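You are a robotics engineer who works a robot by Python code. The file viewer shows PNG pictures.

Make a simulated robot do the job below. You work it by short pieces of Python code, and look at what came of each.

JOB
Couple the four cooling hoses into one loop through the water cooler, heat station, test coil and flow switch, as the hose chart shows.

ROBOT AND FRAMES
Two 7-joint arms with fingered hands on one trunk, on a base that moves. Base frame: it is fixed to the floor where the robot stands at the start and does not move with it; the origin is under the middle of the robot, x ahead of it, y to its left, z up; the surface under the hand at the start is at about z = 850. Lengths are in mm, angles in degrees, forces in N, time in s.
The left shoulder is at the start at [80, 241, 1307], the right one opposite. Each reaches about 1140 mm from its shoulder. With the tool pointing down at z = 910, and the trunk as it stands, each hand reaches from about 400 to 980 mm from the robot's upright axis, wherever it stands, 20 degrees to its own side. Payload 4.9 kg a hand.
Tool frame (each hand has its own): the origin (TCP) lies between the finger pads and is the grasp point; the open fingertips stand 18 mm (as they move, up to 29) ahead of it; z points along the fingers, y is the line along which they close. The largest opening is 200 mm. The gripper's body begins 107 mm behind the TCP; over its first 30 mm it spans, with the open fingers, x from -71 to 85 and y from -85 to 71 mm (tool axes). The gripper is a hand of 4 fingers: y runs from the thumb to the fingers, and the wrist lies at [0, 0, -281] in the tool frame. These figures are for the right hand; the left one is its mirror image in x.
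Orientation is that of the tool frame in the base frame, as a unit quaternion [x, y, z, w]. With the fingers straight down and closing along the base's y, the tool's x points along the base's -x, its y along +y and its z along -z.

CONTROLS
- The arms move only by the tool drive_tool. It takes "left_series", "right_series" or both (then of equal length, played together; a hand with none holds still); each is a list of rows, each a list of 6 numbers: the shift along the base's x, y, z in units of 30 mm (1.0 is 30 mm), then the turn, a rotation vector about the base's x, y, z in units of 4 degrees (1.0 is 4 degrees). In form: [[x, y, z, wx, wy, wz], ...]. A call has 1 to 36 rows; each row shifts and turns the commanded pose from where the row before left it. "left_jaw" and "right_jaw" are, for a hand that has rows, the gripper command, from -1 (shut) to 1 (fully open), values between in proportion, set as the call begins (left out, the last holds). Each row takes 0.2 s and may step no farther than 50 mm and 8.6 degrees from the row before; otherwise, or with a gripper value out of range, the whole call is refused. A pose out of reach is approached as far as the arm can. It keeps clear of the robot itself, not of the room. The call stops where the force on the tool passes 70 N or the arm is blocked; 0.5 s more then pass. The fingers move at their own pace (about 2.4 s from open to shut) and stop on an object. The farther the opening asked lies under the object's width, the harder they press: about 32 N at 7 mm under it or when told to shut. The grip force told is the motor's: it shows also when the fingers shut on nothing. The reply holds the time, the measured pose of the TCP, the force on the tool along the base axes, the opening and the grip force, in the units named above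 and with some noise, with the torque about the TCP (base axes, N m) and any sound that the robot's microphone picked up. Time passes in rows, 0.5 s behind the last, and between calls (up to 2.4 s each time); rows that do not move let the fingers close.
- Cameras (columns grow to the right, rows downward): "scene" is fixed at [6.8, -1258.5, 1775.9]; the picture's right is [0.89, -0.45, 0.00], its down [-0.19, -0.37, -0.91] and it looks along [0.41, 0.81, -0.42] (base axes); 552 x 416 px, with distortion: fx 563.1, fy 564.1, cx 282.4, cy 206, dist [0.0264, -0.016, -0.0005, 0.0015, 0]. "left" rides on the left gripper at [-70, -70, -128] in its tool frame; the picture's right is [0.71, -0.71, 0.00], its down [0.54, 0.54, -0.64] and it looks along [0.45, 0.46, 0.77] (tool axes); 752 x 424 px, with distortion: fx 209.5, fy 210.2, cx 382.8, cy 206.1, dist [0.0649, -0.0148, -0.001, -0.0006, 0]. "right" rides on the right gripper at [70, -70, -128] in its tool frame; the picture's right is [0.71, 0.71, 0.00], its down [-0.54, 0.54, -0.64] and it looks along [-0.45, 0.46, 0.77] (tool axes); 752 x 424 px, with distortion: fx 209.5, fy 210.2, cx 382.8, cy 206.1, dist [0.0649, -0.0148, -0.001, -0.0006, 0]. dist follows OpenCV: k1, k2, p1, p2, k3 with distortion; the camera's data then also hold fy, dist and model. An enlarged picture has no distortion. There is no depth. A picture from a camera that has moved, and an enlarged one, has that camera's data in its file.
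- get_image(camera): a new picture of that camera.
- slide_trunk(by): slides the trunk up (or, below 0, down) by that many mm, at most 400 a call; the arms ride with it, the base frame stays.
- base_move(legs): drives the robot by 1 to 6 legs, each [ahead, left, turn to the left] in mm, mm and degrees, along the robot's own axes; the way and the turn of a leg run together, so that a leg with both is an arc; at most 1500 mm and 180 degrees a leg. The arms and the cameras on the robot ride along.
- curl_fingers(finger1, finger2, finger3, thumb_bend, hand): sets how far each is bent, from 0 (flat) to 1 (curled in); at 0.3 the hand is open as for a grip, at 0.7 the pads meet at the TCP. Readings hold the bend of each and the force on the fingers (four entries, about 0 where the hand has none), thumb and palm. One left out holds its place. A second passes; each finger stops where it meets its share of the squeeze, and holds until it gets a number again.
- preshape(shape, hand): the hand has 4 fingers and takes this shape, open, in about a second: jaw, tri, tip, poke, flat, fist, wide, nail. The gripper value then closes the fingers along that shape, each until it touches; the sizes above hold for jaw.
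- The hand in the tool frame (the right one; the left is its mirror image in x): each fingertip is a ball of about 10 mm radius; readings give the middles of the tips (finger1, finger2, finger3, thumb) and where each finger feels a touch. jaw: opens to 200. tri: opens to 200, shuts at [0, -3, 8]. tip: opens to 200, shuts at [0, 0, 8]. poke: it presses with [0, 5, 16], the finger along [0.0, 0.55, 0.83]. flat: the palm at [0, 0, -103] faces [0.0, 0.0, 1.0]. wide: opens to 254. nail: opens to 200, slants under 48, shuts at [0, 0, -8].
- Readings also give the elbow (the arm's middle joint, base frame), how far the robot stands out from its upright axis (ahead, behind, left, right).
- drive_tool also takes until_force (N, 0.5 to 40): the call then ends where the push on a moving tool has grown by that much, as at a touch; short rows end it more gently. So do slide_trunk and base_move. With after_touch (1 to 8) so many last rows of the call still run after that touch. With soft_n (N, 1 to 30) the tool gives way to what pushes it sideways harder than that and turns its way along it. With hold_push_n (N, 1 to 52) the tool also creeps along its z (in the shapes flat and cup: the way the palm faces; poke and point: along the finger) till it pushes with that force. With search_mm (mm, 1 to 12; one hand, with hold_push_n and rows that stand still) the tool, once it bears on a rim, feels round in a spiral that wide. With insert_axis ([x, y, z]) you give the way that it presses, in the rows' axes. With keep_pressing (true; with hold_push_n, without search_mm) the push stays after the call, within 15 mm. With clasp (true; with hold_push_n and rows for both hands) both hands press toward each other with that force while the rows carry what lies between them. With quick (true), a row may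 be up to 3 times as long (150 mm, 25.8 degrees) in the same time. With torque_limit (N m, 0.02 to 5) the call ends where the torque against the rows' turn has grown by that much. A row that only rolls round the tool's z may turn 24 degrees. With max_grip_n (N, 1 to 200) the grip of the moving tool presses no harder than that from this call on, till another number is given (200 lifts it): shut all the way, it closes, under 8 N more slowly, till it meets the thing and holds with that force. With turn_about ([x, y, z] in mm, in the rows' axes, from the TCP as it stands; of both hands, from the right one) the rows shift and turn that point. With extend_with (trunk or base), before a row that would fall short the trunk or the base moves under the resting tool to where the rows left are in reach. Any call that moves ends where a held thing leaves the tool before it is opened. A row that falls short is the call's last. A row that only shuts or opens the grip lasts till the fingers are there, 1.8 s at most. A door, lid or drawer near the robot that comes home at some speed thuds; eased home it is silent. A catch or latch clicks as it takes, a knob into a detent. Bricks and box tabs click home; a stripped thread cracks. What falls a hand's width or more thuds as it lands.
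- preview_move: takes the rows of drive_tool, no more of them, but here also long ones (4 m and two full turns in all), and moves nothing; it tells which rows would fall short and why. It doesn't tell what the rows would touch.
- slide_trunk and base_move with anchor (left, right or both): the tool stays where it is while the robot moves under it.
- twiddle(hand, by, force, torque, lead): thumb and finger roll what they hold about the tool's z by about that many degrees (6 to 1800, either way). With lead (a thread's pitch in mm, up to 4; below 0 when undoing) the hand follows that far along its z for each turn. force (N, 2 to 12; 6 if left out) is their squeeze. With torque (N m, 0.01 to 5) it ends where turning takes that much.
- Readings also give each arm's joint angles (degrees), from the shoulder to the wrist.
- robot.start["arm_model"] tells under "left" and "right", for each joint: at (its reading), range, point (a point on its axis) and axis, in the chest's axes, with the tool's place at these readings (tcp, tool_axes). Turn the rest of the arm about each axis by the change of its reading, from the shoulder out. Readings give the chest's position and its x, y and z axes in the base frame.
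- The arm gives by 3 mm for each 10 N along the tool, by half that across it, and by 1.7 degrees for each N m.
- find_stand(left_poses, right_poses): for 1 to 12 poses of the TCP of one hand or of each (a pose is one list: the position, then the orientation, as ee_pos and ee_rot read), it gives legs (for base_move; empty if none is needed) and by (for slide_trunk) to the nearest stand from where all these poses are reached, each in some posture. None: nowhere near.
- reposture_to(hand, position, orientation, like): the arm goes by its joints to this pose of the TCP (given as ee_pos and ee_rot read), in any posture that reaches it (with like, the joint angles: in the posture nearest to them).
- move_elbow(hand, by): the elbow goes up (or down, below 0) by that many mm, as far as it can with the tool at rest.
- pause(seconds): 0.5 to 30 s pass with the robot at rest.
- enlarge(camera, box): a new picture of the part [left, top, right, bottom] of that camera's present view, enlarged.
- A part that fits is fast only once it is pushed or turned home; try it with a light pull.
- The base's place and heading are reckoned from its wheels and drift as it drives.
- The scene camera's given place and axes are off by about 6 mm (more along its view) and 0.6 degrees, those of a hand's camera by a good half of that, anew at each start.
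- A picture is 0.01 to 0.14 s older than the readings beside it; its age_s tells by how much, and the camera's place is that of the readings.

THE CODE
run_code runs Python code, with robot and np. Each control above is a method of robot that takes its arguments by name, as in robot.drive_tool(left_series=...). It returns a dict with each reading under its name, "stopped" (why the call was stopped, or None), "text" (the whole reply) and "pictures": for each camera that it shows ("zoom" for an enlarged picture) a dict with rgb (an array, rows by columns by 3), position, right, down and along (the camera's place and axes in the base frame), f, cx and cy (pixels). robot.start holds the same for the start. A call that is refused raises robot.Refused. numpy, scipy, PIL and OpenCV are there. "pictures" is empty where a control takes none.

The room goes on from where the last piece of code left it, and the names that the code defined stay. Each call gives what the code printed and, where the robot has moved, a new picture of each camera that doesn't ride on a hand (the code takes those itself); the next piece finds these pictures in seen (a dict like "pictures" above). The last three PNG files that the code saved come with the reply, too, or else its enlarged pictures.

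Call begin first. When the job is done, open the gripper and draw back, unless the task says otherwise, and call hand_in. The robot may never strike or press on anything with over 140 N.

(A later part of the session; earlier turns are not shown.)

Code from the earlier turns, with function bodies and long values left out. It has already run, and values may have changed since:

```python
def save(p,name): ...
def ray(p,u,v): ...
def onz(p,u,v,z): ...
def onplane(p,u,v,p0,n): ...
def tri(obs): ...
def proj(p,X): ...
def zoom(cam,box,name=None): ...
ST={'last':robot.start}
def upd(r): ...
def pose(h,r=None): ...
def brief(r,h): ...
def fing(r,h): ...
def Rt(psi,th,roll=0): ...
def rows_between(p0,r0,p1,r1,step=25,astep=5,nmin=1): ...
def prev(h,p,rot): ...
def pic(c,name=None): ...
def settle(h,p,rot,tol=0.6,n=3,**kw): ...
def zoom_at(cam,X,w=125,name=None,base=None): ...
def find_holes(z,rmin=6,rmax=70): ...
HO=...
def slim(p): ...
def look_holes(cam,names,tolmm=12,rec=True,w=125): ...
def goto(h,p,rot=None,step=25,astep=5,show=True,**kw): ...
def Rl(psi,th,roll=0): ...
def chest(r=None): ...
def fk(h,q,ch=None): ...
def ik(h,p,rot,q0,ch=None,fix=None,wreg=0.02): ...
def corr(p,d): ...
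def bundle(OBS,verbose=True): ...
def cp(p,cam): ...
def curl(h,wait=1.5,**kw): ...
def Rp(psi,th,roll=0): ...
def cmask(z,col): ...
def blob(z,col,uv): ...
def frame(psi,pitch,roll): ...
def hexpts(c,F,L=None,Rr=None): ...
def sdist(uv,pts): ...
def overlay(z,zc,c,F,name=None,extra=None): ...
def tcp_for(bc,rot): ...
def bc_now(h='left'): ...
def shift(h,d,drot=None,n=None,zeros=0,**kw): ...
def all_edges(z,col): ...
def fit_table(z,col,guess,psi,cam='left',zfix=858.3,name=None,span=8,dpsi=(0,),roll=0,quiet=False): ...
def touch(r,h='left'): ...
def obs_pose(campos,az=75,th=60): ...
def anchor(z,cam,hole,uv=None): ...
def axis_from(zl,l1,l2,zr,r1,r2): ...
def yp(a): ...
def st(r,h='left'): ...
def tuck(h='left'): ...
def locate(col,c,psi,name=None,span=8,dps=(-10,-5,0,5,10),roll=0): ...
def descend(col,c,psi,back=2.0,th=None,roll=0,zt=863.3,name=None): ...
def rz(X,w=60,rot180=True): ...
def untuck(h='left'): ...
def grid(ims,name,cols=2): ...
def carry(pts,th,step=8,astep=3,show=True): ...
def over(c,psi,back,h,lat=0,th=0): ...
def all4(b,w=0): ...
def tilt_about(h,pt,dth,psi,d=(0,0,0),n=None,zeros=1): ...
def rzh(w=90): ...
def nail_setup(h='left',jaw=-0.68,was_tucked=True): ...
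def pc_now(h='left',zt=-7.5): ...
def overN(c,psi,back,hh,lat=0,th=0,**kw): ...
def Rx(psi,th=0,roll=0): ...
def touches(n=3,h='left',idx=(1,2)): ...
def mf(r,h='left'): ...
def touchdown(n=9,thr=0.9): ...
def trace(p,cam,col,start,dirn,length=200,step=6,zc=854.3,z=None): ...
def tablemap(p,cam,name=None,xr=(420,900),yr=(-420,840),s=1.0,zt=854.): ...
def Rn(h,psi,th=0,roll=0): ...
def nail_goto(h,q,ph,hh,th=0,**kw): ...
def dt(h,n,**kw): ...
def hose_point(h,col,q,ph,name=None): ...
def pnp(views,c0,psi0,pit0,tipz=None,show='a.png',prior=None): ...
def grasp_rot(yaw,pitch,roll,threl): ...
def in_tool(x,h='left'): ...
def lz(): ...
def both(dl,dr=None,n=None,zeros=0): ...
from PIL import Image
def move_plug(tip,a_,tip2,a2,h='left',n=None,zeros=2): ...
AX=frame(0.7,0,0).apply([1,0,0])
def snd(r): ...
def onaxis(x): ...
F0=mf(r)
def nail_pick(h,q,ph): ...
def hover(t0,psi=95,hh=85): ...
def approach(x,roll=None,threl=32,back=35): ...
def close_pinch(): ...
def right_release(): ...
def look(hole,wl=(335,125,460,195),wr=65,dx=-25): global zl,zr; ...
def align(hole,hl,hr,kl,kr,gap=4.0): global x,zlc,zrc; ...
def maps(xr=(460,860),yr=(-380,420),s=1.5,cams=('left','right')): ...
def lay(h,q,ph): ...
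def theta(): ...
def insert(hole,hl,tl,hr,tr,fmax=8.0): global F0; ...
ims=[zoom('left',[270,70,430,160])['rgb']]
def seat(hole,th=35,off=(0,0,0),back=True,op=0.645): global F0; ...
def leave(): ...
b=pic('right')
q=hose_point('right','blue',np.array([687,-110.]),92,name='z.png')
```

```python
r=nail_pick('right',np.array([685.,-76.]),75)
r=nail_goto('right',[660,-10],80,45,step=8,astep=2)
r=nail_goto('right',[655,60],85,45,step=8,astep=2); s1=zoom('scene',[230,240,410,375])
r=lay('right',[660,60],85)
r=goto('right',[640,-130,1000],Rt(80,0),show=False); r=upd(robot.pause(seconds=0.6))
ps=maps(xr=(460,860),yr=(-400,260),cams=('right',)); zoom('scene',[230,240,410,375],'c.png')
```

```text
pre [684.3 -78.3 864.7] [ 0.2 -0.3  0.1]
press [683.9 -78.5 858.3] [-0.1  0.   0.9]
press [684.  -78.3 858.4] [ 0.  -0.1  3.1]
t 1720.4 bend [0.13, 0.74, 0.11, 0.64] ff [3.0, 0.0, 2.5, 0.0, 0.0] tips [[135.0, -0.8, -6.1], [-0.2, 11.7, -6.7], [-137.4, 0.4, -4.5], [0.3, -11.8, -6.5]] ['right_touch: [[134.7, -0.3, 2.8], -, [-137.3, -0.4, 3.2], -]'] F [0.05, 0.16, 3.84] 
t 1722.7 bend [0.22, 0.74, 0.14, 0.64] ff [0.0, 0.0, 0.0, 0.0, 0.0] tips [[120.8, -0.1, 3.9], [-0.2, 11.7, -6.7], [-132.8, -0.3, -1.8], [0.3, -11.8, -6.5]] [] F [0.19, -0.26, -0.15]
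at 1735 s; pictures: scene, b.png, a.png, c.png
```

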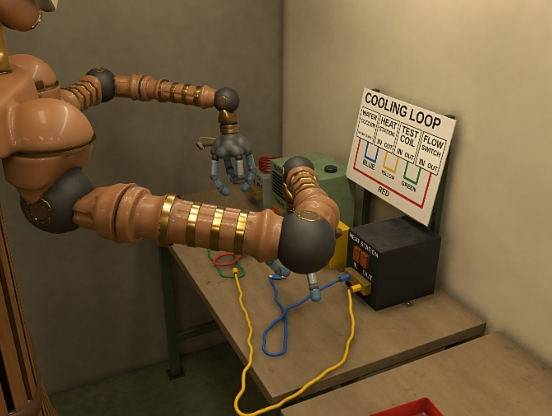

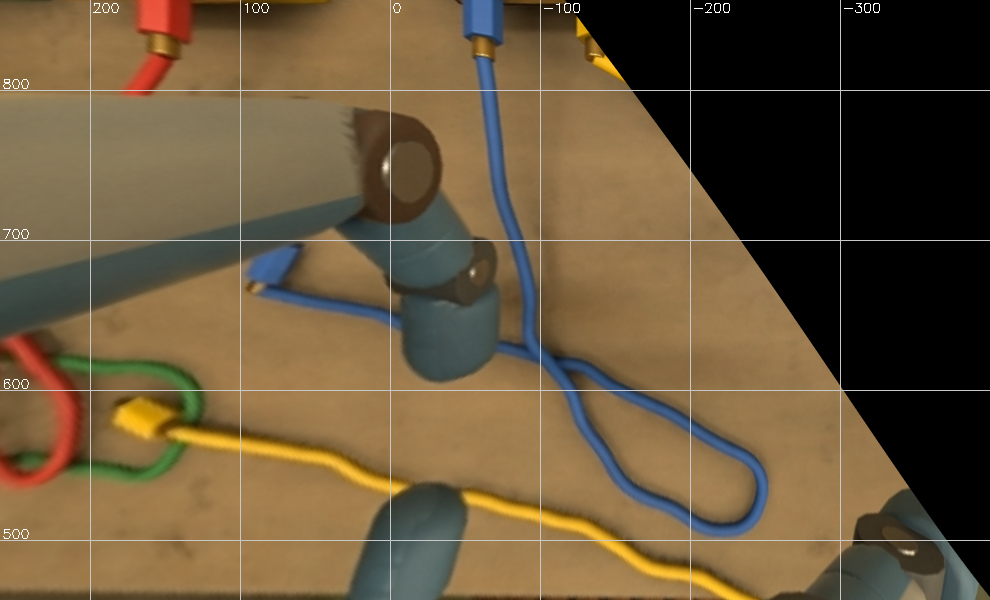

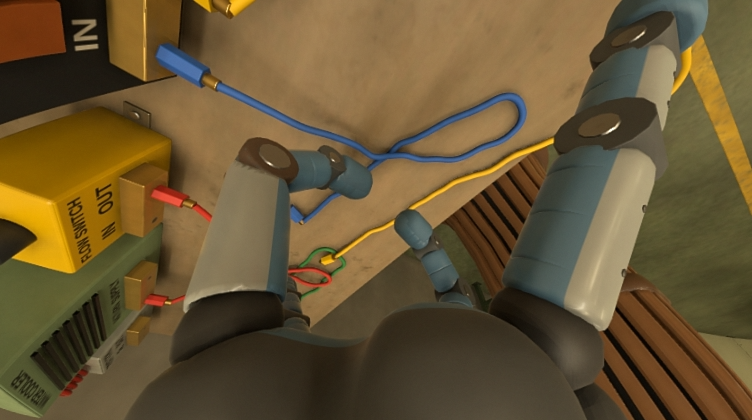

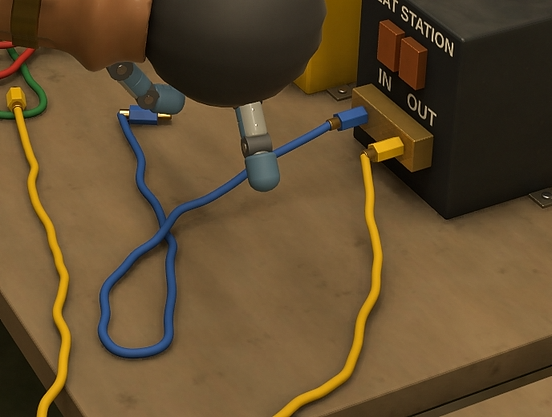

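```python
r=dt('right',3,jaw=-0.78)
r=nail_goto('right',[630,-76],100,55,step=12); r=upd(robot.pause(seconds=0.5))
q=hose_point('right','blue',np.array([630,-70.]),80,name='z.png'); print(q)
r=nail_pick('right',np.array([q[0]-1,-76.]),100)
r=nail_goto('right',[655,-70],108,90,10,step=8,astep=2)
r=nail_goto('right',[665,-60],110,140,10,step=8,astep=2); r=upd(robot.pause(seconds=1)); st(r,'right')
r=goto('left',[700,150,1010],Rp(95,-10),step=15,astep=4,show=False); r=upd(robot.pause(seconds=0.6))
a=pic('left'); b=pic('right'); grid([a['rgb'],b['rgb']],'a.png',cols=1); zoom('scene',[220,220,380,340],'b.png')
```

```text
hose [[-8.0, 2.2, 8.0], [-4.0, 1.8, 8.1], [0.0, 1.8, 8.0], [4.0, 1.6, 7.8]]
[628.2 -69.7 854.3]
pre [628.4 -73.8 866.9] [0.2 0.  0.1]
press [627.1 -73.8 859. ] [ 0.2 -0.   0.8]
press [628.  -73.5 859. ] [0.  0.5 3.3]
t 1748.7 bend [0.13, 0.73, 0.14, 0.65] ff [3.3, 0.0, 3.4, 0.0, 0.1] tips [[134.6, -0.6, -4.8], [-0.9, 12.5, -6.9], [-132.7, 0.5, -2.6], [0.0, -9.6, -6.4]] ['right_touch: [[134.1, -0.1, 4.0], -, [-133.4, -0.6, 5.5], -]'] F [-0.75, -0.01, 4.49] 
t 1750.6 bend [0.23, 0.73, 0.22, 0.65] ff [0.0, 0.1, 0.0, 0.1, 0.0] tips [[120.8, -0.5, 4.1], [-0.9, 12.5, -6.9], [-121.1, 0.0, 4.1], [0.0, -9.6, -6.4]] [] F [-0.32, -0.14, -0.59] 
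t 1755.8 bend [0.23, 0.73, 0.22, 0.65] ff [0.0, 0.0, 0.0, 0.0, 0.1] tips [[120.8, -0.5, 4.1], [0.5, 13.3, -6.7], [-121.1, 0.0, 4.1], [0.4, -9.8, -5.9]] [] F [-0.3, -0.32, -0.95]
at 1760 s; pictures: scene, z.png, a.png, b.png
```

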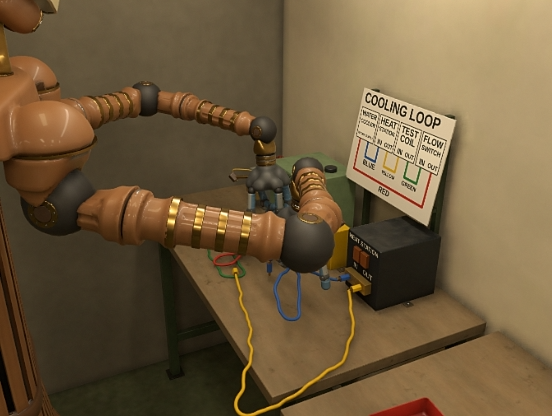

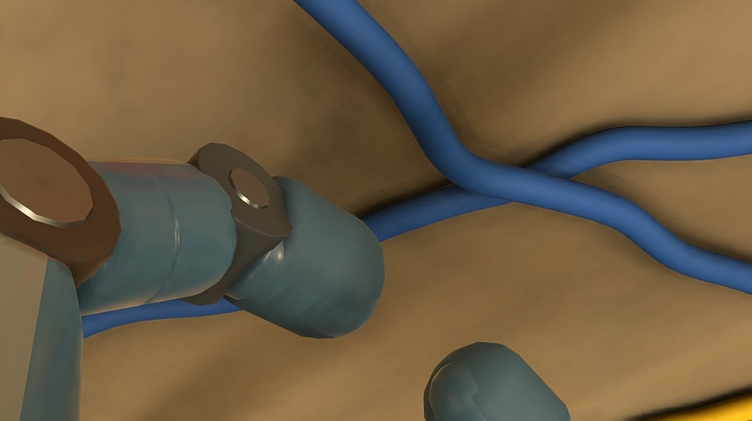

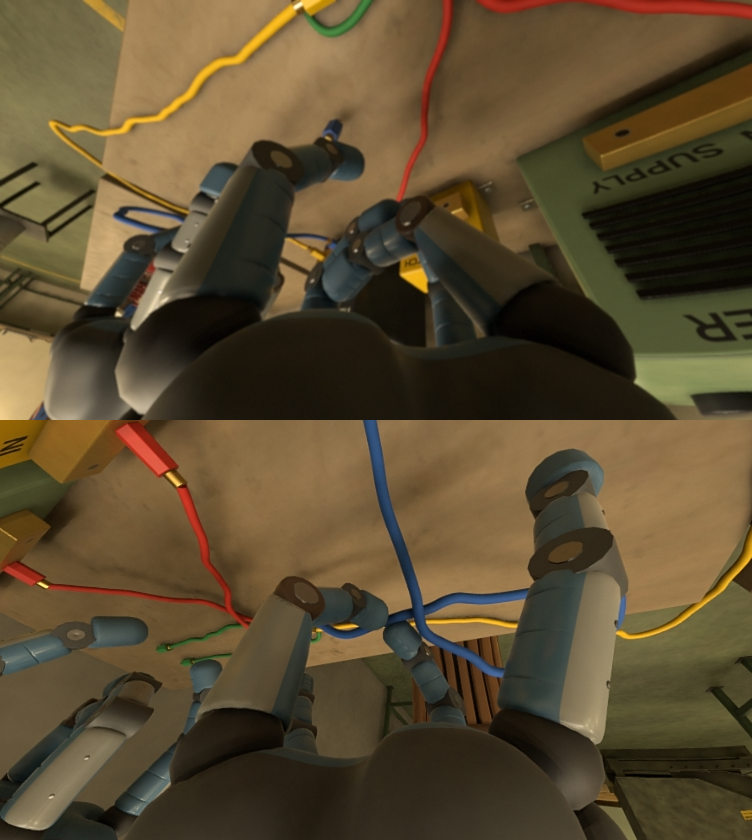

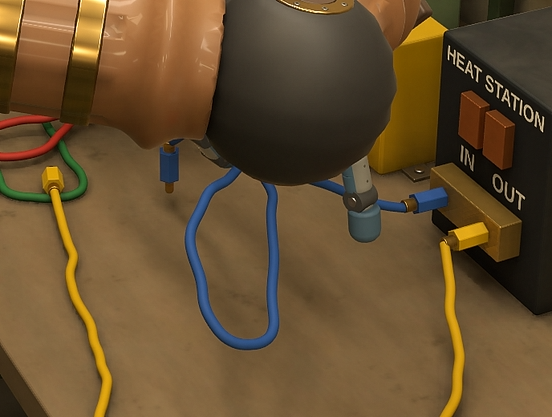

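```python
r=nail_goto('right',[668,-62],110,120,10,step=5,astep=2)
r=nail_goto('right',[672,-112],110,95,10,step=5,astep=2); r=upd(robot.pause(seconds=0.6))
r=curl('right',2,finger3=0.5); st(r,'right')
r=hover(np.array([680,70,852.5]),95,100)
a=pic('left','c.png'); zl=zoom_at('left',[672,50,872],w=140,name='a.png')
p0,r0=pose('right'); print(p0,[ (p0+r0.apply(t)).round() for t in ST['last']['right_fingertips']])
```

```text
t 1769.8 bend [0.23, 0.73, 0.36, 0.65] ff [0.0, 0.0, 0.1, 0.0, 0.0] tips [[120.8, -0.5, 4.1], [0.2, 13.2, -5.9], [-92.9, 0.4, 14.3], [0.4, -9.8, -5.9]] [] F [-0.5, 0.01, -0.8] 
[ 673.1 -112.6  937.7] [array([ 713., -224.,  912.]), array([ 661., -118.,  944.]), array([646., -38., 938.]), array([ 683., -111.,  943.])]
at 1773 s; pictures: scene, c.png, a.png
```

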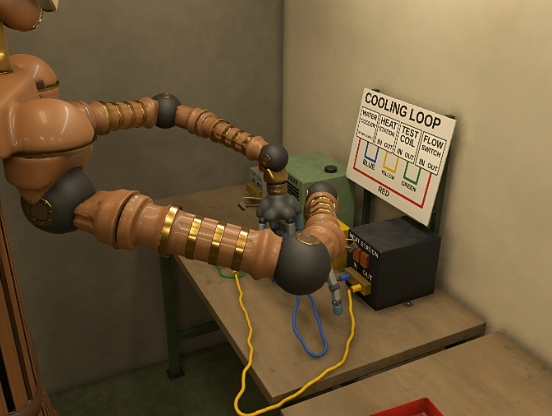

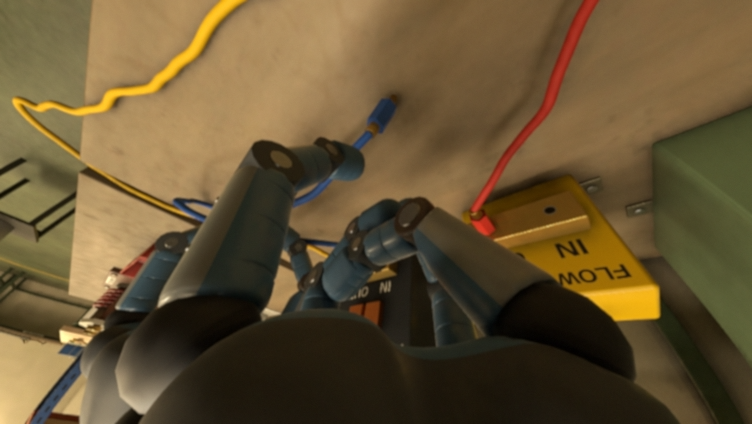

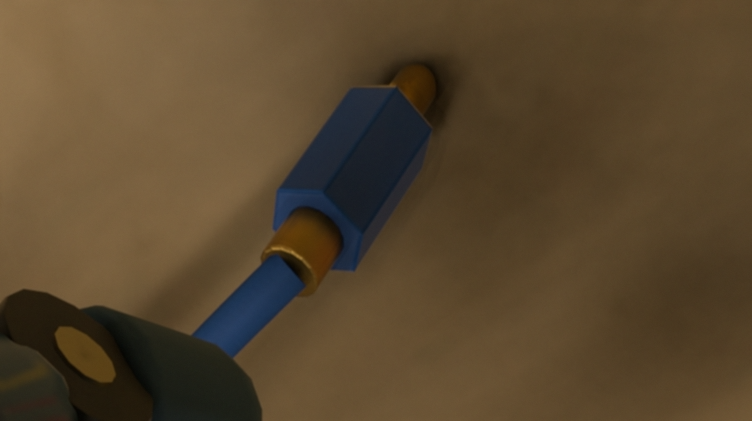

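```python
x=pnp([(zl,cp(zl,'left'),dict(front=[None,(352,87),(396,86),(432,129),(421,165)],rear=[(274,228),(277,190),(325,192),(363,234),(355,269)],tip=(417,78),joint=(287,272)))],np.array([680,50,872.]),95,-45,tipz=852.5,show='b.png')
if -59<x[4]<-30: G,z1,z2=approach(x)
```

```text
pose c [666.3  52.5 876.4] yaw 88.5 pitch -64.6 roll -5.6 rms 1.5 tip [666.6  64.5 851.1]
at 1773 s; pictures: b.png
```

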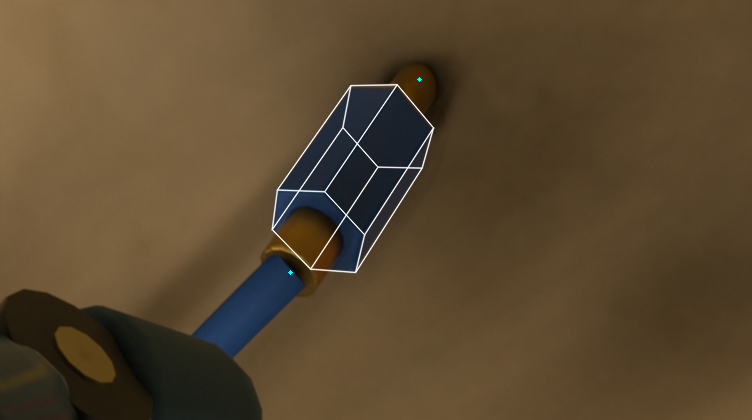

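```python
r=shift('right',[0,-12,-13],n=5,zeros=4)
zl=zoom_at('left',[668,45,872],w=130,name='a.png')
```

```text
at 1775 s; pictures: scene, a.png
```

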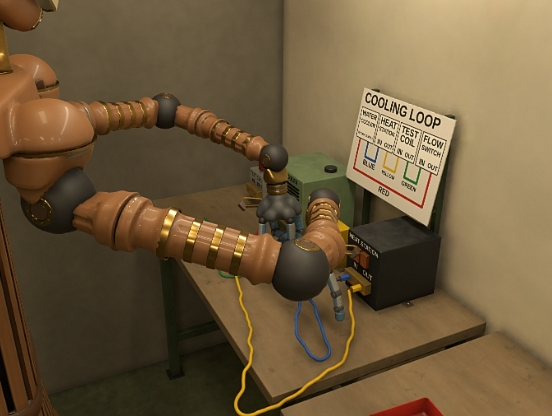

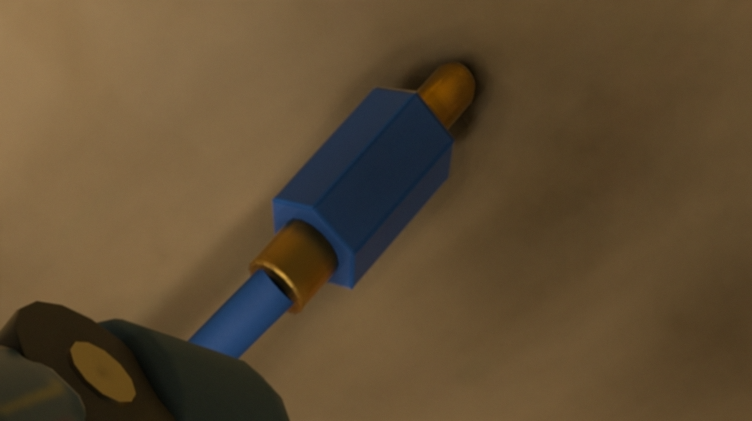

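```python
x=pnp([(zl,cp(zl,'left'),dict(front=[None,(375,87),(417,92),(453,138),(448,176)],rear=[(275,233),(273,198),(313,205),(355,252),(352,289)],tip=(458,79),joint=(276,286)))],np.array([668,45,872.]),88,-50,tipz=852.5,show='b.png')
if -59<x[4]<-30: G,z1,z2=approach(x)
```

```text
pose c [666.   47.1 874. ] yaw 83.2 pitch -54.1 roll -12.0 rms 1.2 tip [668.   63.4 851.3]
roll 17.971204448622416 toolz [-0.3 -0.3 -0.9]
t 1781.9 bend [0.63, 0.87, 0.63, 1.0] ff [0.1, 0.1, 0.0, 0.0, 0.0] tips [[-26.7, -0.1, 8.6], [0.5, -8.2, -31.6], [28.1, -0.1, 8.2], [-0.2, 33.7, -56.5]] [] F [0.2, 0.21, 0.24] 
err [-1.1 -1.  -1.1]
at 1782 s; pictures: scene, b.png, a.png
```

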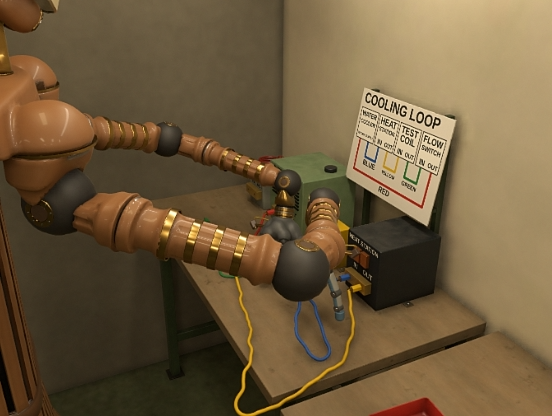

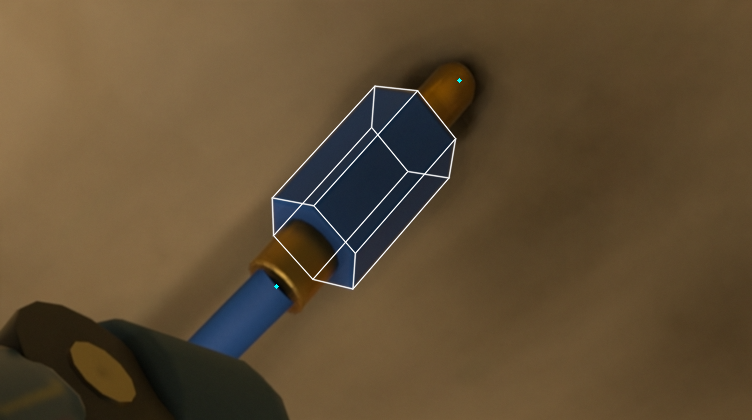

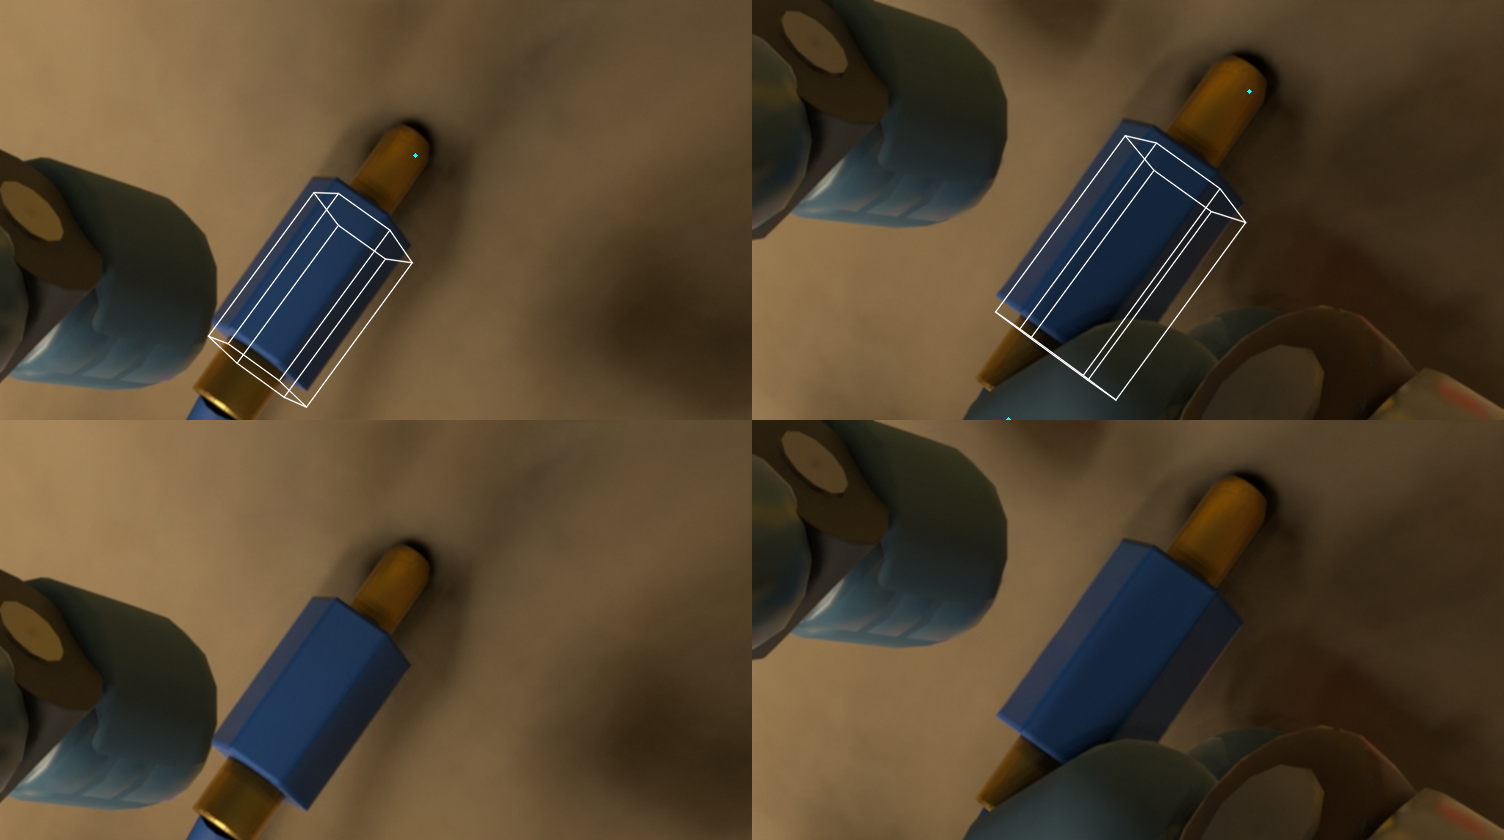

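```python
r=close_pinch(); z3=zoom('left',[325,145,450,215])
r=shift('left',[0,8,25],n=4,zeros=1); st(r)
assert r['left_finger forces'][0]>3
r=shift('right',[-5,0,-12],n=2,zeros=1); r=curl('right',2,finger2=0.45,thumb_bend=0.45); st(r,'right'); b1=pic('right')
r=shift('right',[0,-10,50],n=6,zeros=1); b2=pic('right')
grid([z3['rgb'],b1['rgb'],zoom('scene',[230,240,410,375])['rgb'],b2['rgb']],'a.png')
```

```text
t 1784.9 bend [0.68, 0.87, 0.67, 1.0] ff [6.2, 0.1, 6.1, 0.0, 0.0] tips [[-14.8, -0.4, 9.1], [0.2, -9.0, -32.2], [16.6, 0.5, 8.5], [0.0, 33.3, -56.8]] ['left_touch: [[-8.2, -0.5, 7.8], -, [9.1, 0.3, 7.9], -]'] F [0.13, -0.27, 0.08] 
t 1786.9 bend [0.67, 0.87, 0.66, 1.0] ff [6.7, 0.1, 6.2, 0.1, 0.0] tips [[-15.2, 0.4, 9.8], [0.4, -7.8, -31.7], [17.7, 0.4, 10.8], [0.2, 34.8, -55.9]] ['left_touch: [[-7.3, -0.4, 9.9], -, [9.0, -0.3, 9.5], -]'] F [0.22, 0.41, 1.3] 
t 1788.3 bend [0.67, 0.87, 0.66, 1.0] ff [5.9, 0.0, 6.3, 0.0, 0.1] tips [[-15.2, 0.4, 9.8], [0.4, -7.8, -31.7], [17.7, 0.4, 10.8], [0.2, 34.8, -55.9]] ['left_touch: [[-6.6, 0.0, 9.9], -, [9.2, -0.3, 9.7], -]'] F [0.0, -0.9, -0.4] 
t 1792.2 bend [0.23, 0.55, 0.42, 0.55] ff [0.1, 0.0, 0.0, 0.1, 0.0] tips [[120.8, -0.5, 4.1], [-0.2, 46.3, 7.7], [-78.6, 0.2, 14.1], [-0.1, -42.7, 5.4]] [] F [0.03, 0.02, 0.01]
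at 1794 s; pictures: scene, a.png
```

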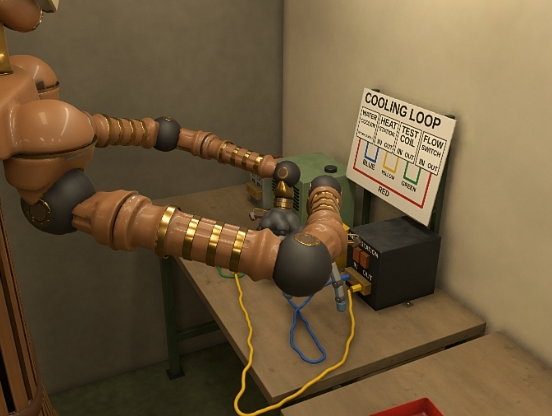

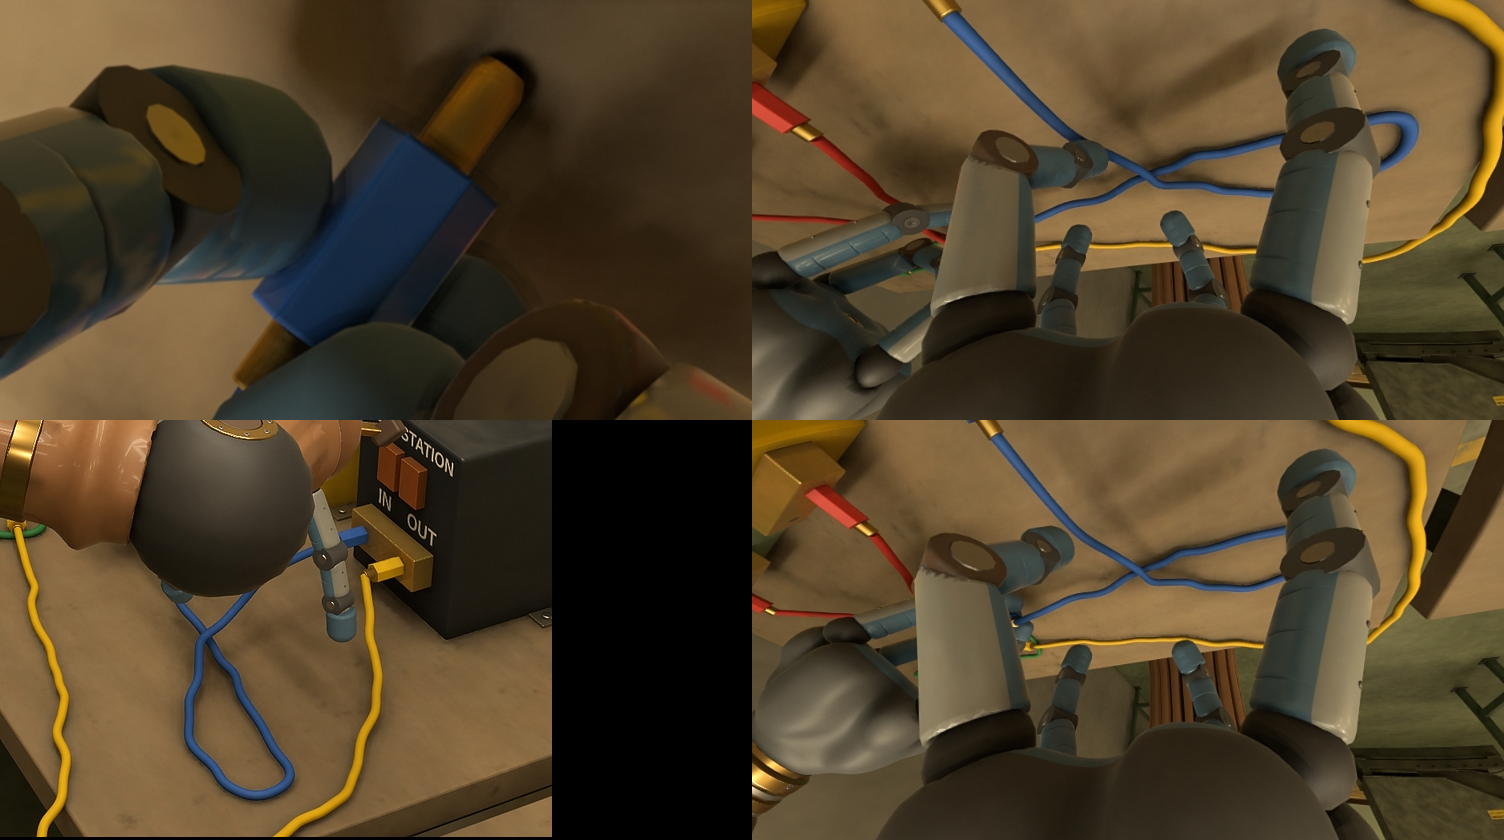

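```python
r=shift('right',[-30,-80,90],n=8,zeros=0); r=shift('right',[0,-100,0],n=5); r=upd(robot.preshape(shape='fist',hand='right'))
r=goto('right',[560,-520,1150],step=25,show=False)
r=shift('left',[0,10,60],n=6,zeros=0)
ims=[]
for P in [(690,140,1000,60),(705,230,1000,40),(715,310,1000,25),(715,370,1000,25)]:
    r=carry([P],30,step=8,astep=3,show=False); r=upd(robot.pause(seconds=0.5)); print(mf(r),r['left_finger forces'][:3]); ims.append(zoom('scene',[190,200,390,350])['rgb'])
    if np.linalg.norm(mf(r))>2.5: break
grid(ims,'a.png')
```

```text
goto right pos [ 566.3 -500.2 1140.2] err [ 6.3 19.8 -9.8] aerr [ 0.2 -0.1 -0.1] F [0.2, -0.1, 0.6] stop None elbow [217.8, -653.8, 1245.5] J [76.8, 72.8, -66.8, 105.7, 89.7, -115.1, -172.2] ['right hand out of reach, approached as far as the arm can: row 10 (row 10: joint 6, 7 at its end (1 is at the shoulder); short by 21.0 mm and 0.0 degrees)']
Traceback (most recent call last):
  File "code182", line 3, in <module>
    r=goto('right',[560,-520,1150],step=25,show=False)
  File "code15", line 12, in goto
    if (bad and any('out of reach' in b for b in bad) and np.linalg.norm(p1-np.array(p))>10): raise RuntimeError('fell short')
                                                                                              ^^^^^^^^^^^^^^^^^^^^^^^^^^^^^^^^
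RuntimeError: fell short
at 1802 s; pictures: scene
```

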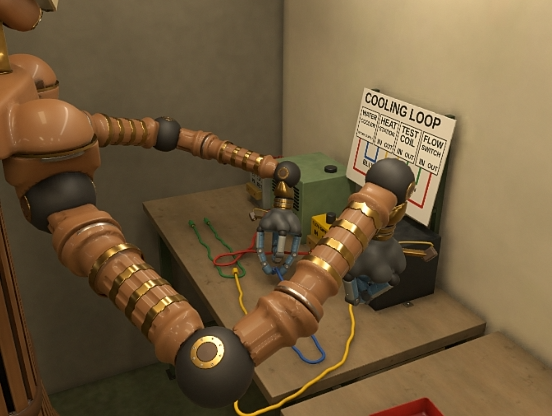

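```python
r=goto('right',[600,-420,1100],Rt(70,20),step=25,show=True)
r=shift('left',[0,10,60],n=6,zeros=0)
ims=[]
for P in [(690,140,1000,60),(705,230,1000,40),(715,310,1000,25),(715,370,1000,25)]:
    r=carry([P],30,step=8,astep=3,show=False); r=upd(robot.pause(seconds=0.5)); print(mf(r),r['left_finger forces'][:3]); ims.append(zoom_at('right',[640,50,880],w=260)['rgb'][::-1,::-1])
    if np.linalg.norm(mf(r))>2.5: break
grid(ims,'a.png')
```

```text
goto right pos [ 599.  -421.3 1101. ] err [-1.  -1.3  1. ] aerr [-0.   0.3  0. ] F [-0.1, -0.3, 0.0] stop None elbow [189.7, -661.9, 1263.6] J [80.6, 76.2, -78.7, 111.8, 94.2, -90.3, -129.7] []
[ 0.1 -0.1 -0.8] [6.1, 0.0, 6.1]
[-0.1 -0.1 -0.6] [6.0, 0.0, 6.2]
[-0.2  0.1 -0.5] [6.1, 0.0, 6.2]
[ 0.1 -0.3 -0.8] [5.9, 0.0, 6.2]
at 1822 s; pictures: scene, a.png
```

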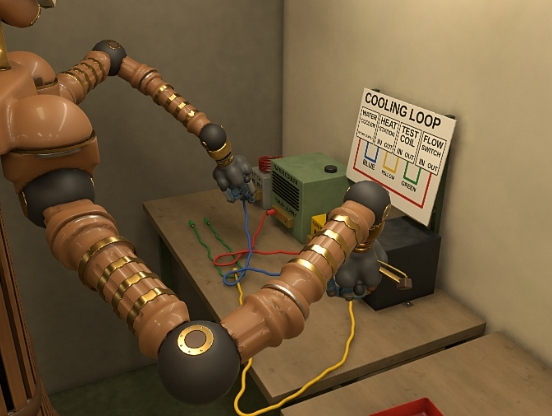

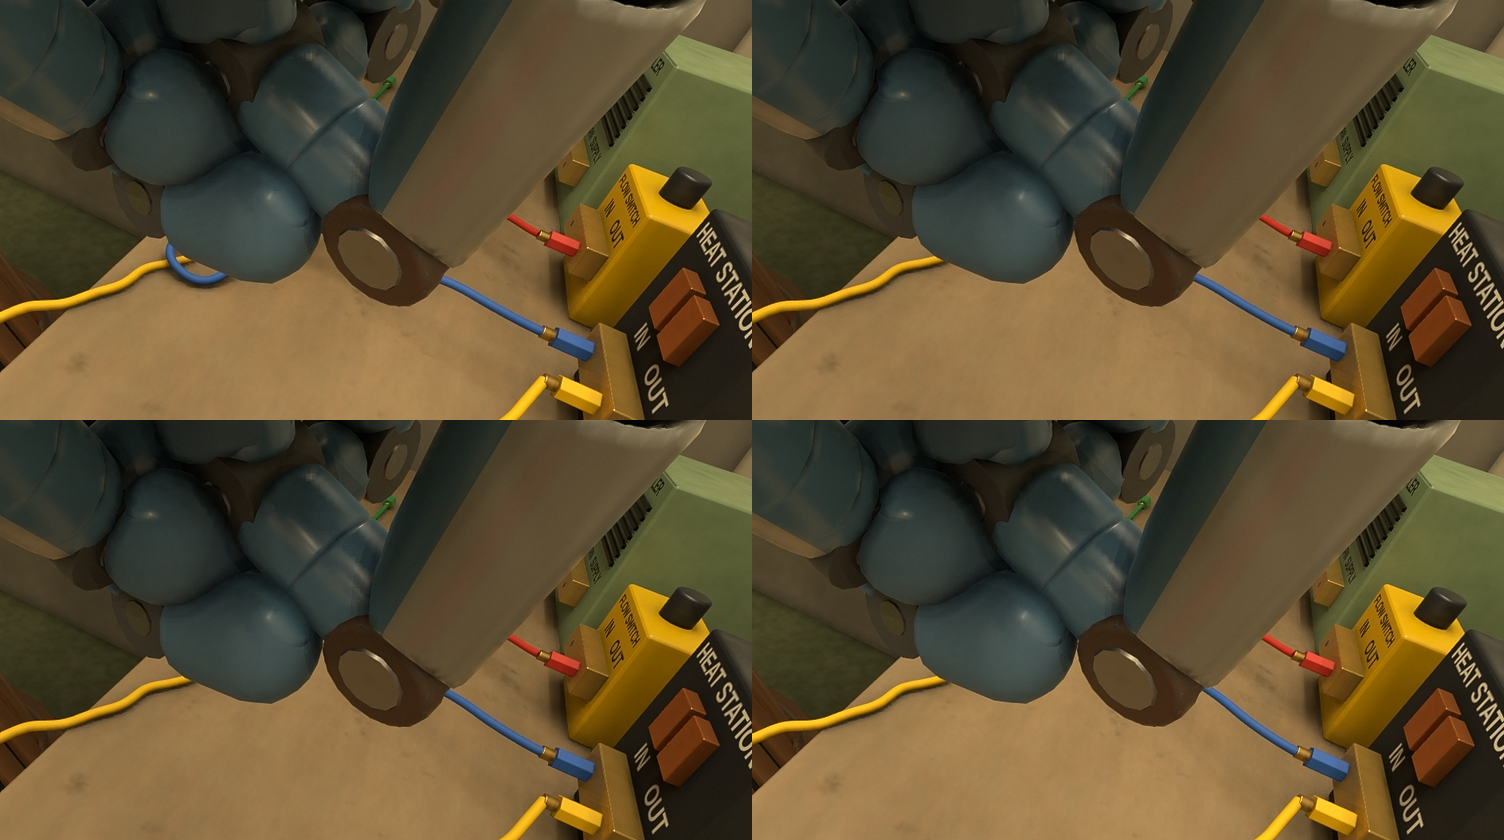

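```python
r=carry([(745,320,960,8),(765,312,922,0.7)],31,step=8,astep=3)
r=goto('right',[680,-150,1060],Rt(72,45),step=20,show=False)
p_,q_=obs_pose([748,-45,1010]); r=goto('right',p_,q_,step=20,astep=4)
r=carry([(788,312,910,0.7)],31,step=8,astep=3); r=upd(robot.pause(seconds=0.6))
look('cSUP')
```

```text
t 1824.1 bend [0.67, 0.86, 0.66, 1.0] ff [6.0, 0.0, 6.2, 0.0, 0.1] tips [[-14.5, -0.3, 9.9], [-0.4, -8.0, -31.2], [17.7, 0.4, 10.8], [0.2, 34.8, -55.9]] ['left_touch: [[-7.6, 0.2, 9.6], -, [8.8, 0.5, 9.4], -]'] F [0.6, -0.7, -0.3] 
t 1825.8 bend [0.67, 0.86, 0.66, 1.0] ff [6.0, 0.0, 6.3, 0.0, 0.1] tips [[-14.5, -0.3, 9.9], [-0.4, -8.0, -31.2], [17.7, 0.4, 10.8], [0.2, 34.8, -55.9]] ['left_touch: [[-7.2, -0.3, 9.9], -, [9.4, -0.3, 10.3], -]'] F [0.4, 0.2, -0.7] 
goto right pos [ 718.1  109.6 1008. ] err [-0.  -4.4  1.4] aerr [-0.2  0.1 -0.3] F [-0.2, 0.2, -0.9] stop None elbow [377.7, -425.1, 1075.7] J [38.9, 49.9, -79.9, 99.8, 77.0, -49.1, -119.8] []
t 1835.5 bend [0.67, 0.86, 0.66, 1.0] ff [6.0, 0.1, 6.2, 0.0, 0.0] tips [[-13.7, -0.4, 10.0], [-0.4, -8.0, -31.2], [17.7, 0.4, 10.8], [0.2, 34.8, -55.9]] ['left_touch: [[-6.6, 0.5, 9.6], -, [9.4, 0.1, 10.5], -]'] F [-0.1, 0.9, -0.8] 
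[789.5 308.2 908.2] pred hole L [490.8  64.2] R [254.  535.5]
at 1836 s; pictures: scene, a.png
```

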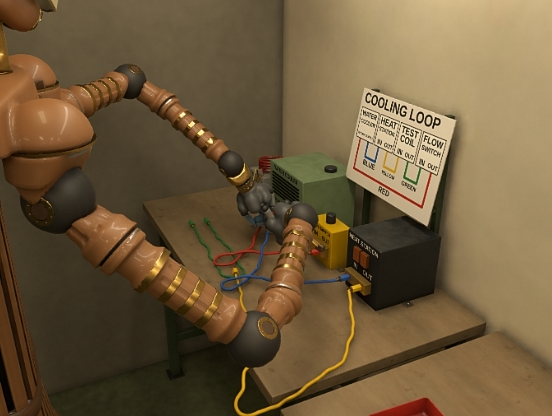

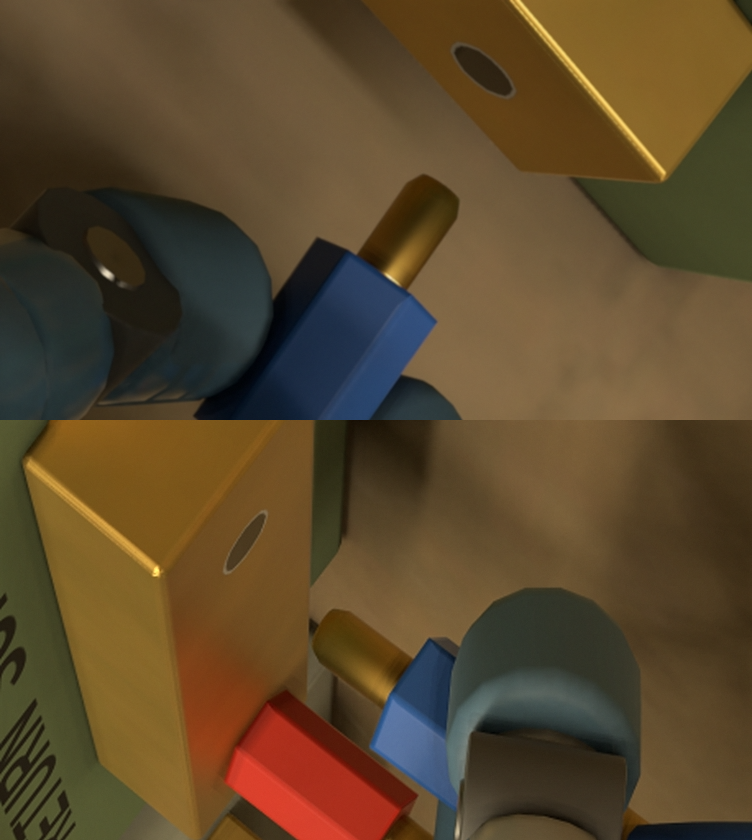

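```python
align('cSUP',(483,70),(246,542),dict(front=[(317,237),(345,249),(405,289),(437,321)],tip=(438,191)),dict(tip=(327,627),c1=[(449,640),(430,638),(386,704),(371,747)]))
```

```text
left anchor uv [483  70] off [ 1.1 -0.2  0.5]
right anchor uv [246 122] off [-0.4 -0.3 -1.3]
pose c [794.5 305.9 911.1] yaw 3.7 pitch 1.7 roll 28.9 rms 2.2 tip [822.5 307.7 912. ]
pinch along -5.0  lateral(tool x) -2.7  above axis -2.8  threl 29.7 yawrel 3.0
tip-hole [-15.7  -4.1   2.7]
t 1837.6 bend [0.67, 0.86, 0.66, 1.0] ff [6.1, 0.0, 6.4, 0.0, 0.1] tips [[-13.7, -0.4, 10.0], [-0.4, -8.0, -31.2], [17.7, 0.4, 10.8], [0.2, 34.8, -55.9]] ['left_touch: [[-7.0, 0.2, 10.1], -, [9.8, 0.6, 10.2], -]'] F [-0.39, -0.61, -0.67] 
[799.8 313.4 906.4] pred hole L [512.  164.5] R [324.4 594.6]
at 1838 s; pictures: scene, b.png, a.png
```

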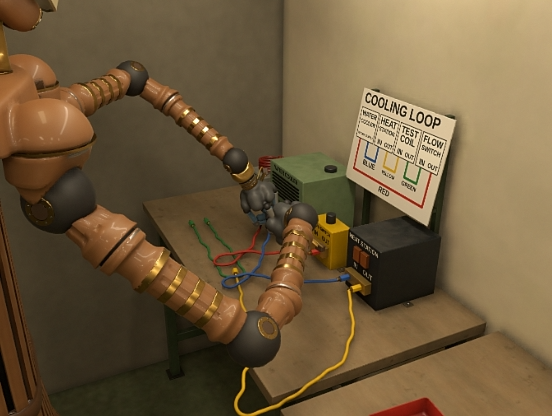

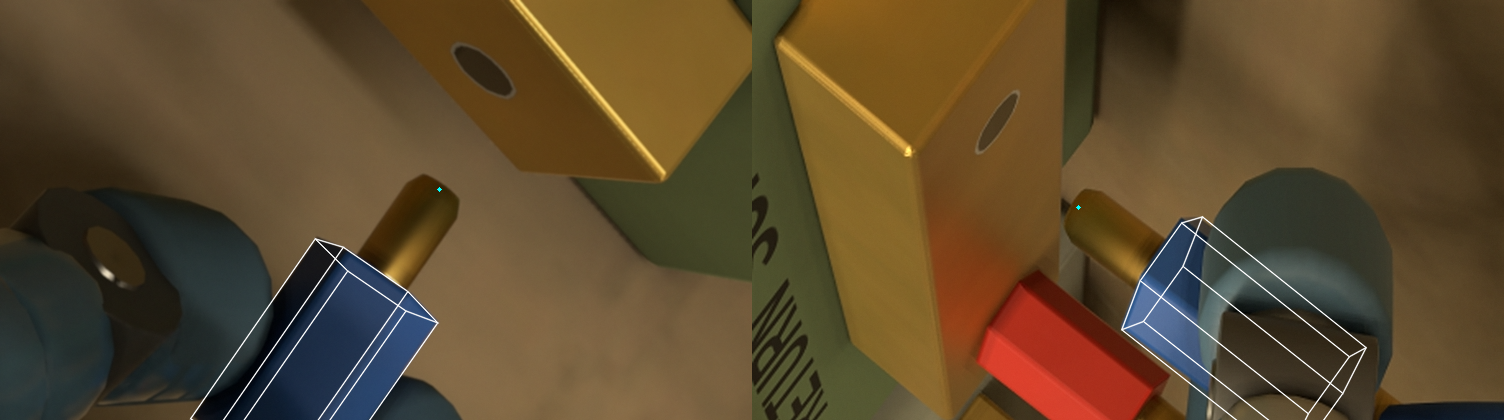

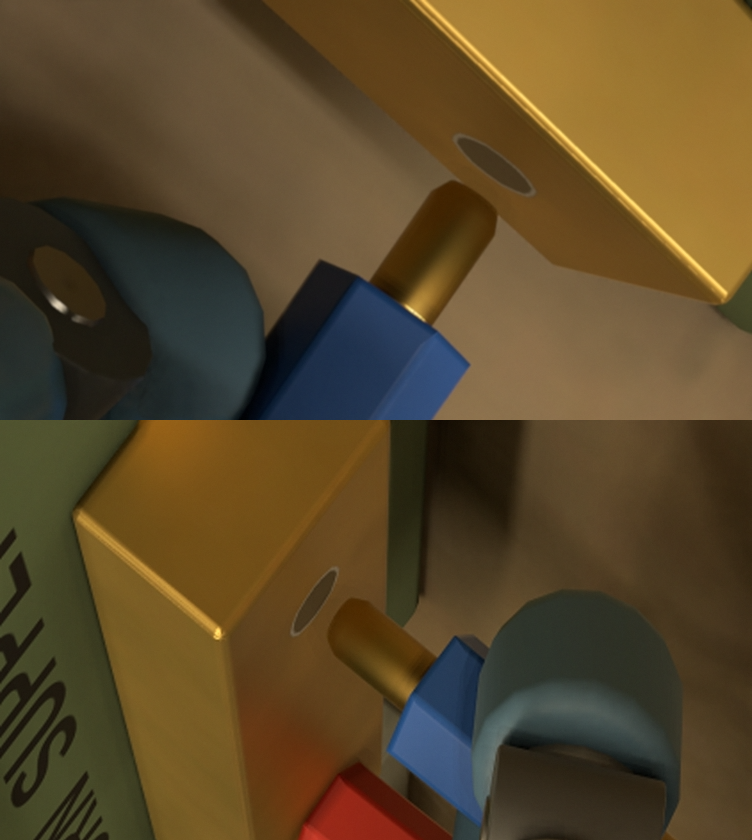

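```python
ok=insert('cSUP',(494,165),(472,200),(314,601),(343,617),fmax=7.5)
if ok:
    Image.open('a.png').save('b.png'); print(seat('cSUP',th=35,off=(0,0,0),op=0.635))
```

```text
left anchor uv [494 165] off [ 1.  -1.2  0.8]
right anchor uv [314 181] off [-0.6 -0.3 -1.4]
tip-hole [-4.  -0.6 -0.7] [0. 0.] theta 29.067668472378838
s-g -1.0 [ 2.8 -0.2 -0.3] [-0.   0.2 -0.2] [6.0, 0.0, 6.4] []
s-g 2.0 [ 4.5 -0.4  1.3] [-0.3 -0.  -0.2] [6.0, 0.0, 6.3] []
s-g 5.0 [ 8.3 -2.1  0.3] [-2.3 -0.  -0.1] [6.1, 0.0, 6.4] []
s-g 8.0 [10.4 -0.4  1.1] [-4.  -0.1 -0.6] [6.1, 0.0, 6.6] []
s-g 11.0 [13.9 -1.   0.5] [-5.2  0.1 -0.3] [6.2, 0.0, 6.5] []
s-g 14.0 [15.1 -0.6  0.8] [-7.1  0.  -0.2] [6.6, 0.0, 6.9] []
s-g 17.0 [16.4 -0.9  1.3] [-8.6  0.1  0.7] [7.1, 0.0, 7.2] []
[817.2 313.6 908.5] pred hole L [377.9 217.5] R [275.3 555.4]
eased [-0.3 -0.1 -0.9]
err [1.4 0.8 1.4] [0.0, 0.0, 0.1, 0.0, 0.0, 0.0]
t 1858.1 bend [0.69, 0.87, 0.69, 1.0] ff [5.8, 0.1, 4.1, 0.0, 0.0] tips [[-12.1, 0.3, 8.4], [0.4, -7.8, -32.2], [13.1, -0.2, 8.1], [-0.7, 34.7, -55.7]] ['left_touch: [[-4.8, 1.1, 9.1], -, [5.8, 1.8, 9.2], -]'] F [0.38, 0.09, -0.03] 
[798.2 313.7 911.4] [-5.2 -1.1  0.2] [6.6, 0.1, 5.4, 0.0, 0.1, 0.0] []
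[801.9 311.8 910.4] [-10.5   0.9   1.8] [9.0, 0.0, 6.4, 0.1, 0.1, 0.1] []
[804.7 311.4 911. ] [-17.1   0.8   3.3] [11.0, 0.0, 9.3, 0.1, 0.0, 0.1] []
[807.3 313.1 913.8] [-22.2   0.4   4.5] [12.3, 0.0, 11.9, 0.1, 0.0, 0.0] []
[810.2 311.1 914.5] [-26.9   0.9   2.9] [14.3, 0.0, 13.7, 0.0, 0.0, 0.0] []
[813.7 312.6 915.9] [-31.8  -0.3   3.2] [16.2, 0.1, 16.5, 0.0, 0.0, 0.0] []
[815.8 312.4 915.5] [-37.6   1.3   4.4] [19.6, 0.1, 18.6, 0.0, 0.0, 0.0] []
[821.4 312.1 918.6] [-36.8   1.4   6.2] [21.8, 0.0, 20.4, 0.0, 0.0, 0.0] ['heard: snap']
eased / light pull [2.6 1.2 0.7]
True
at 1874 s; pictures: scene, b.png, a.png
```

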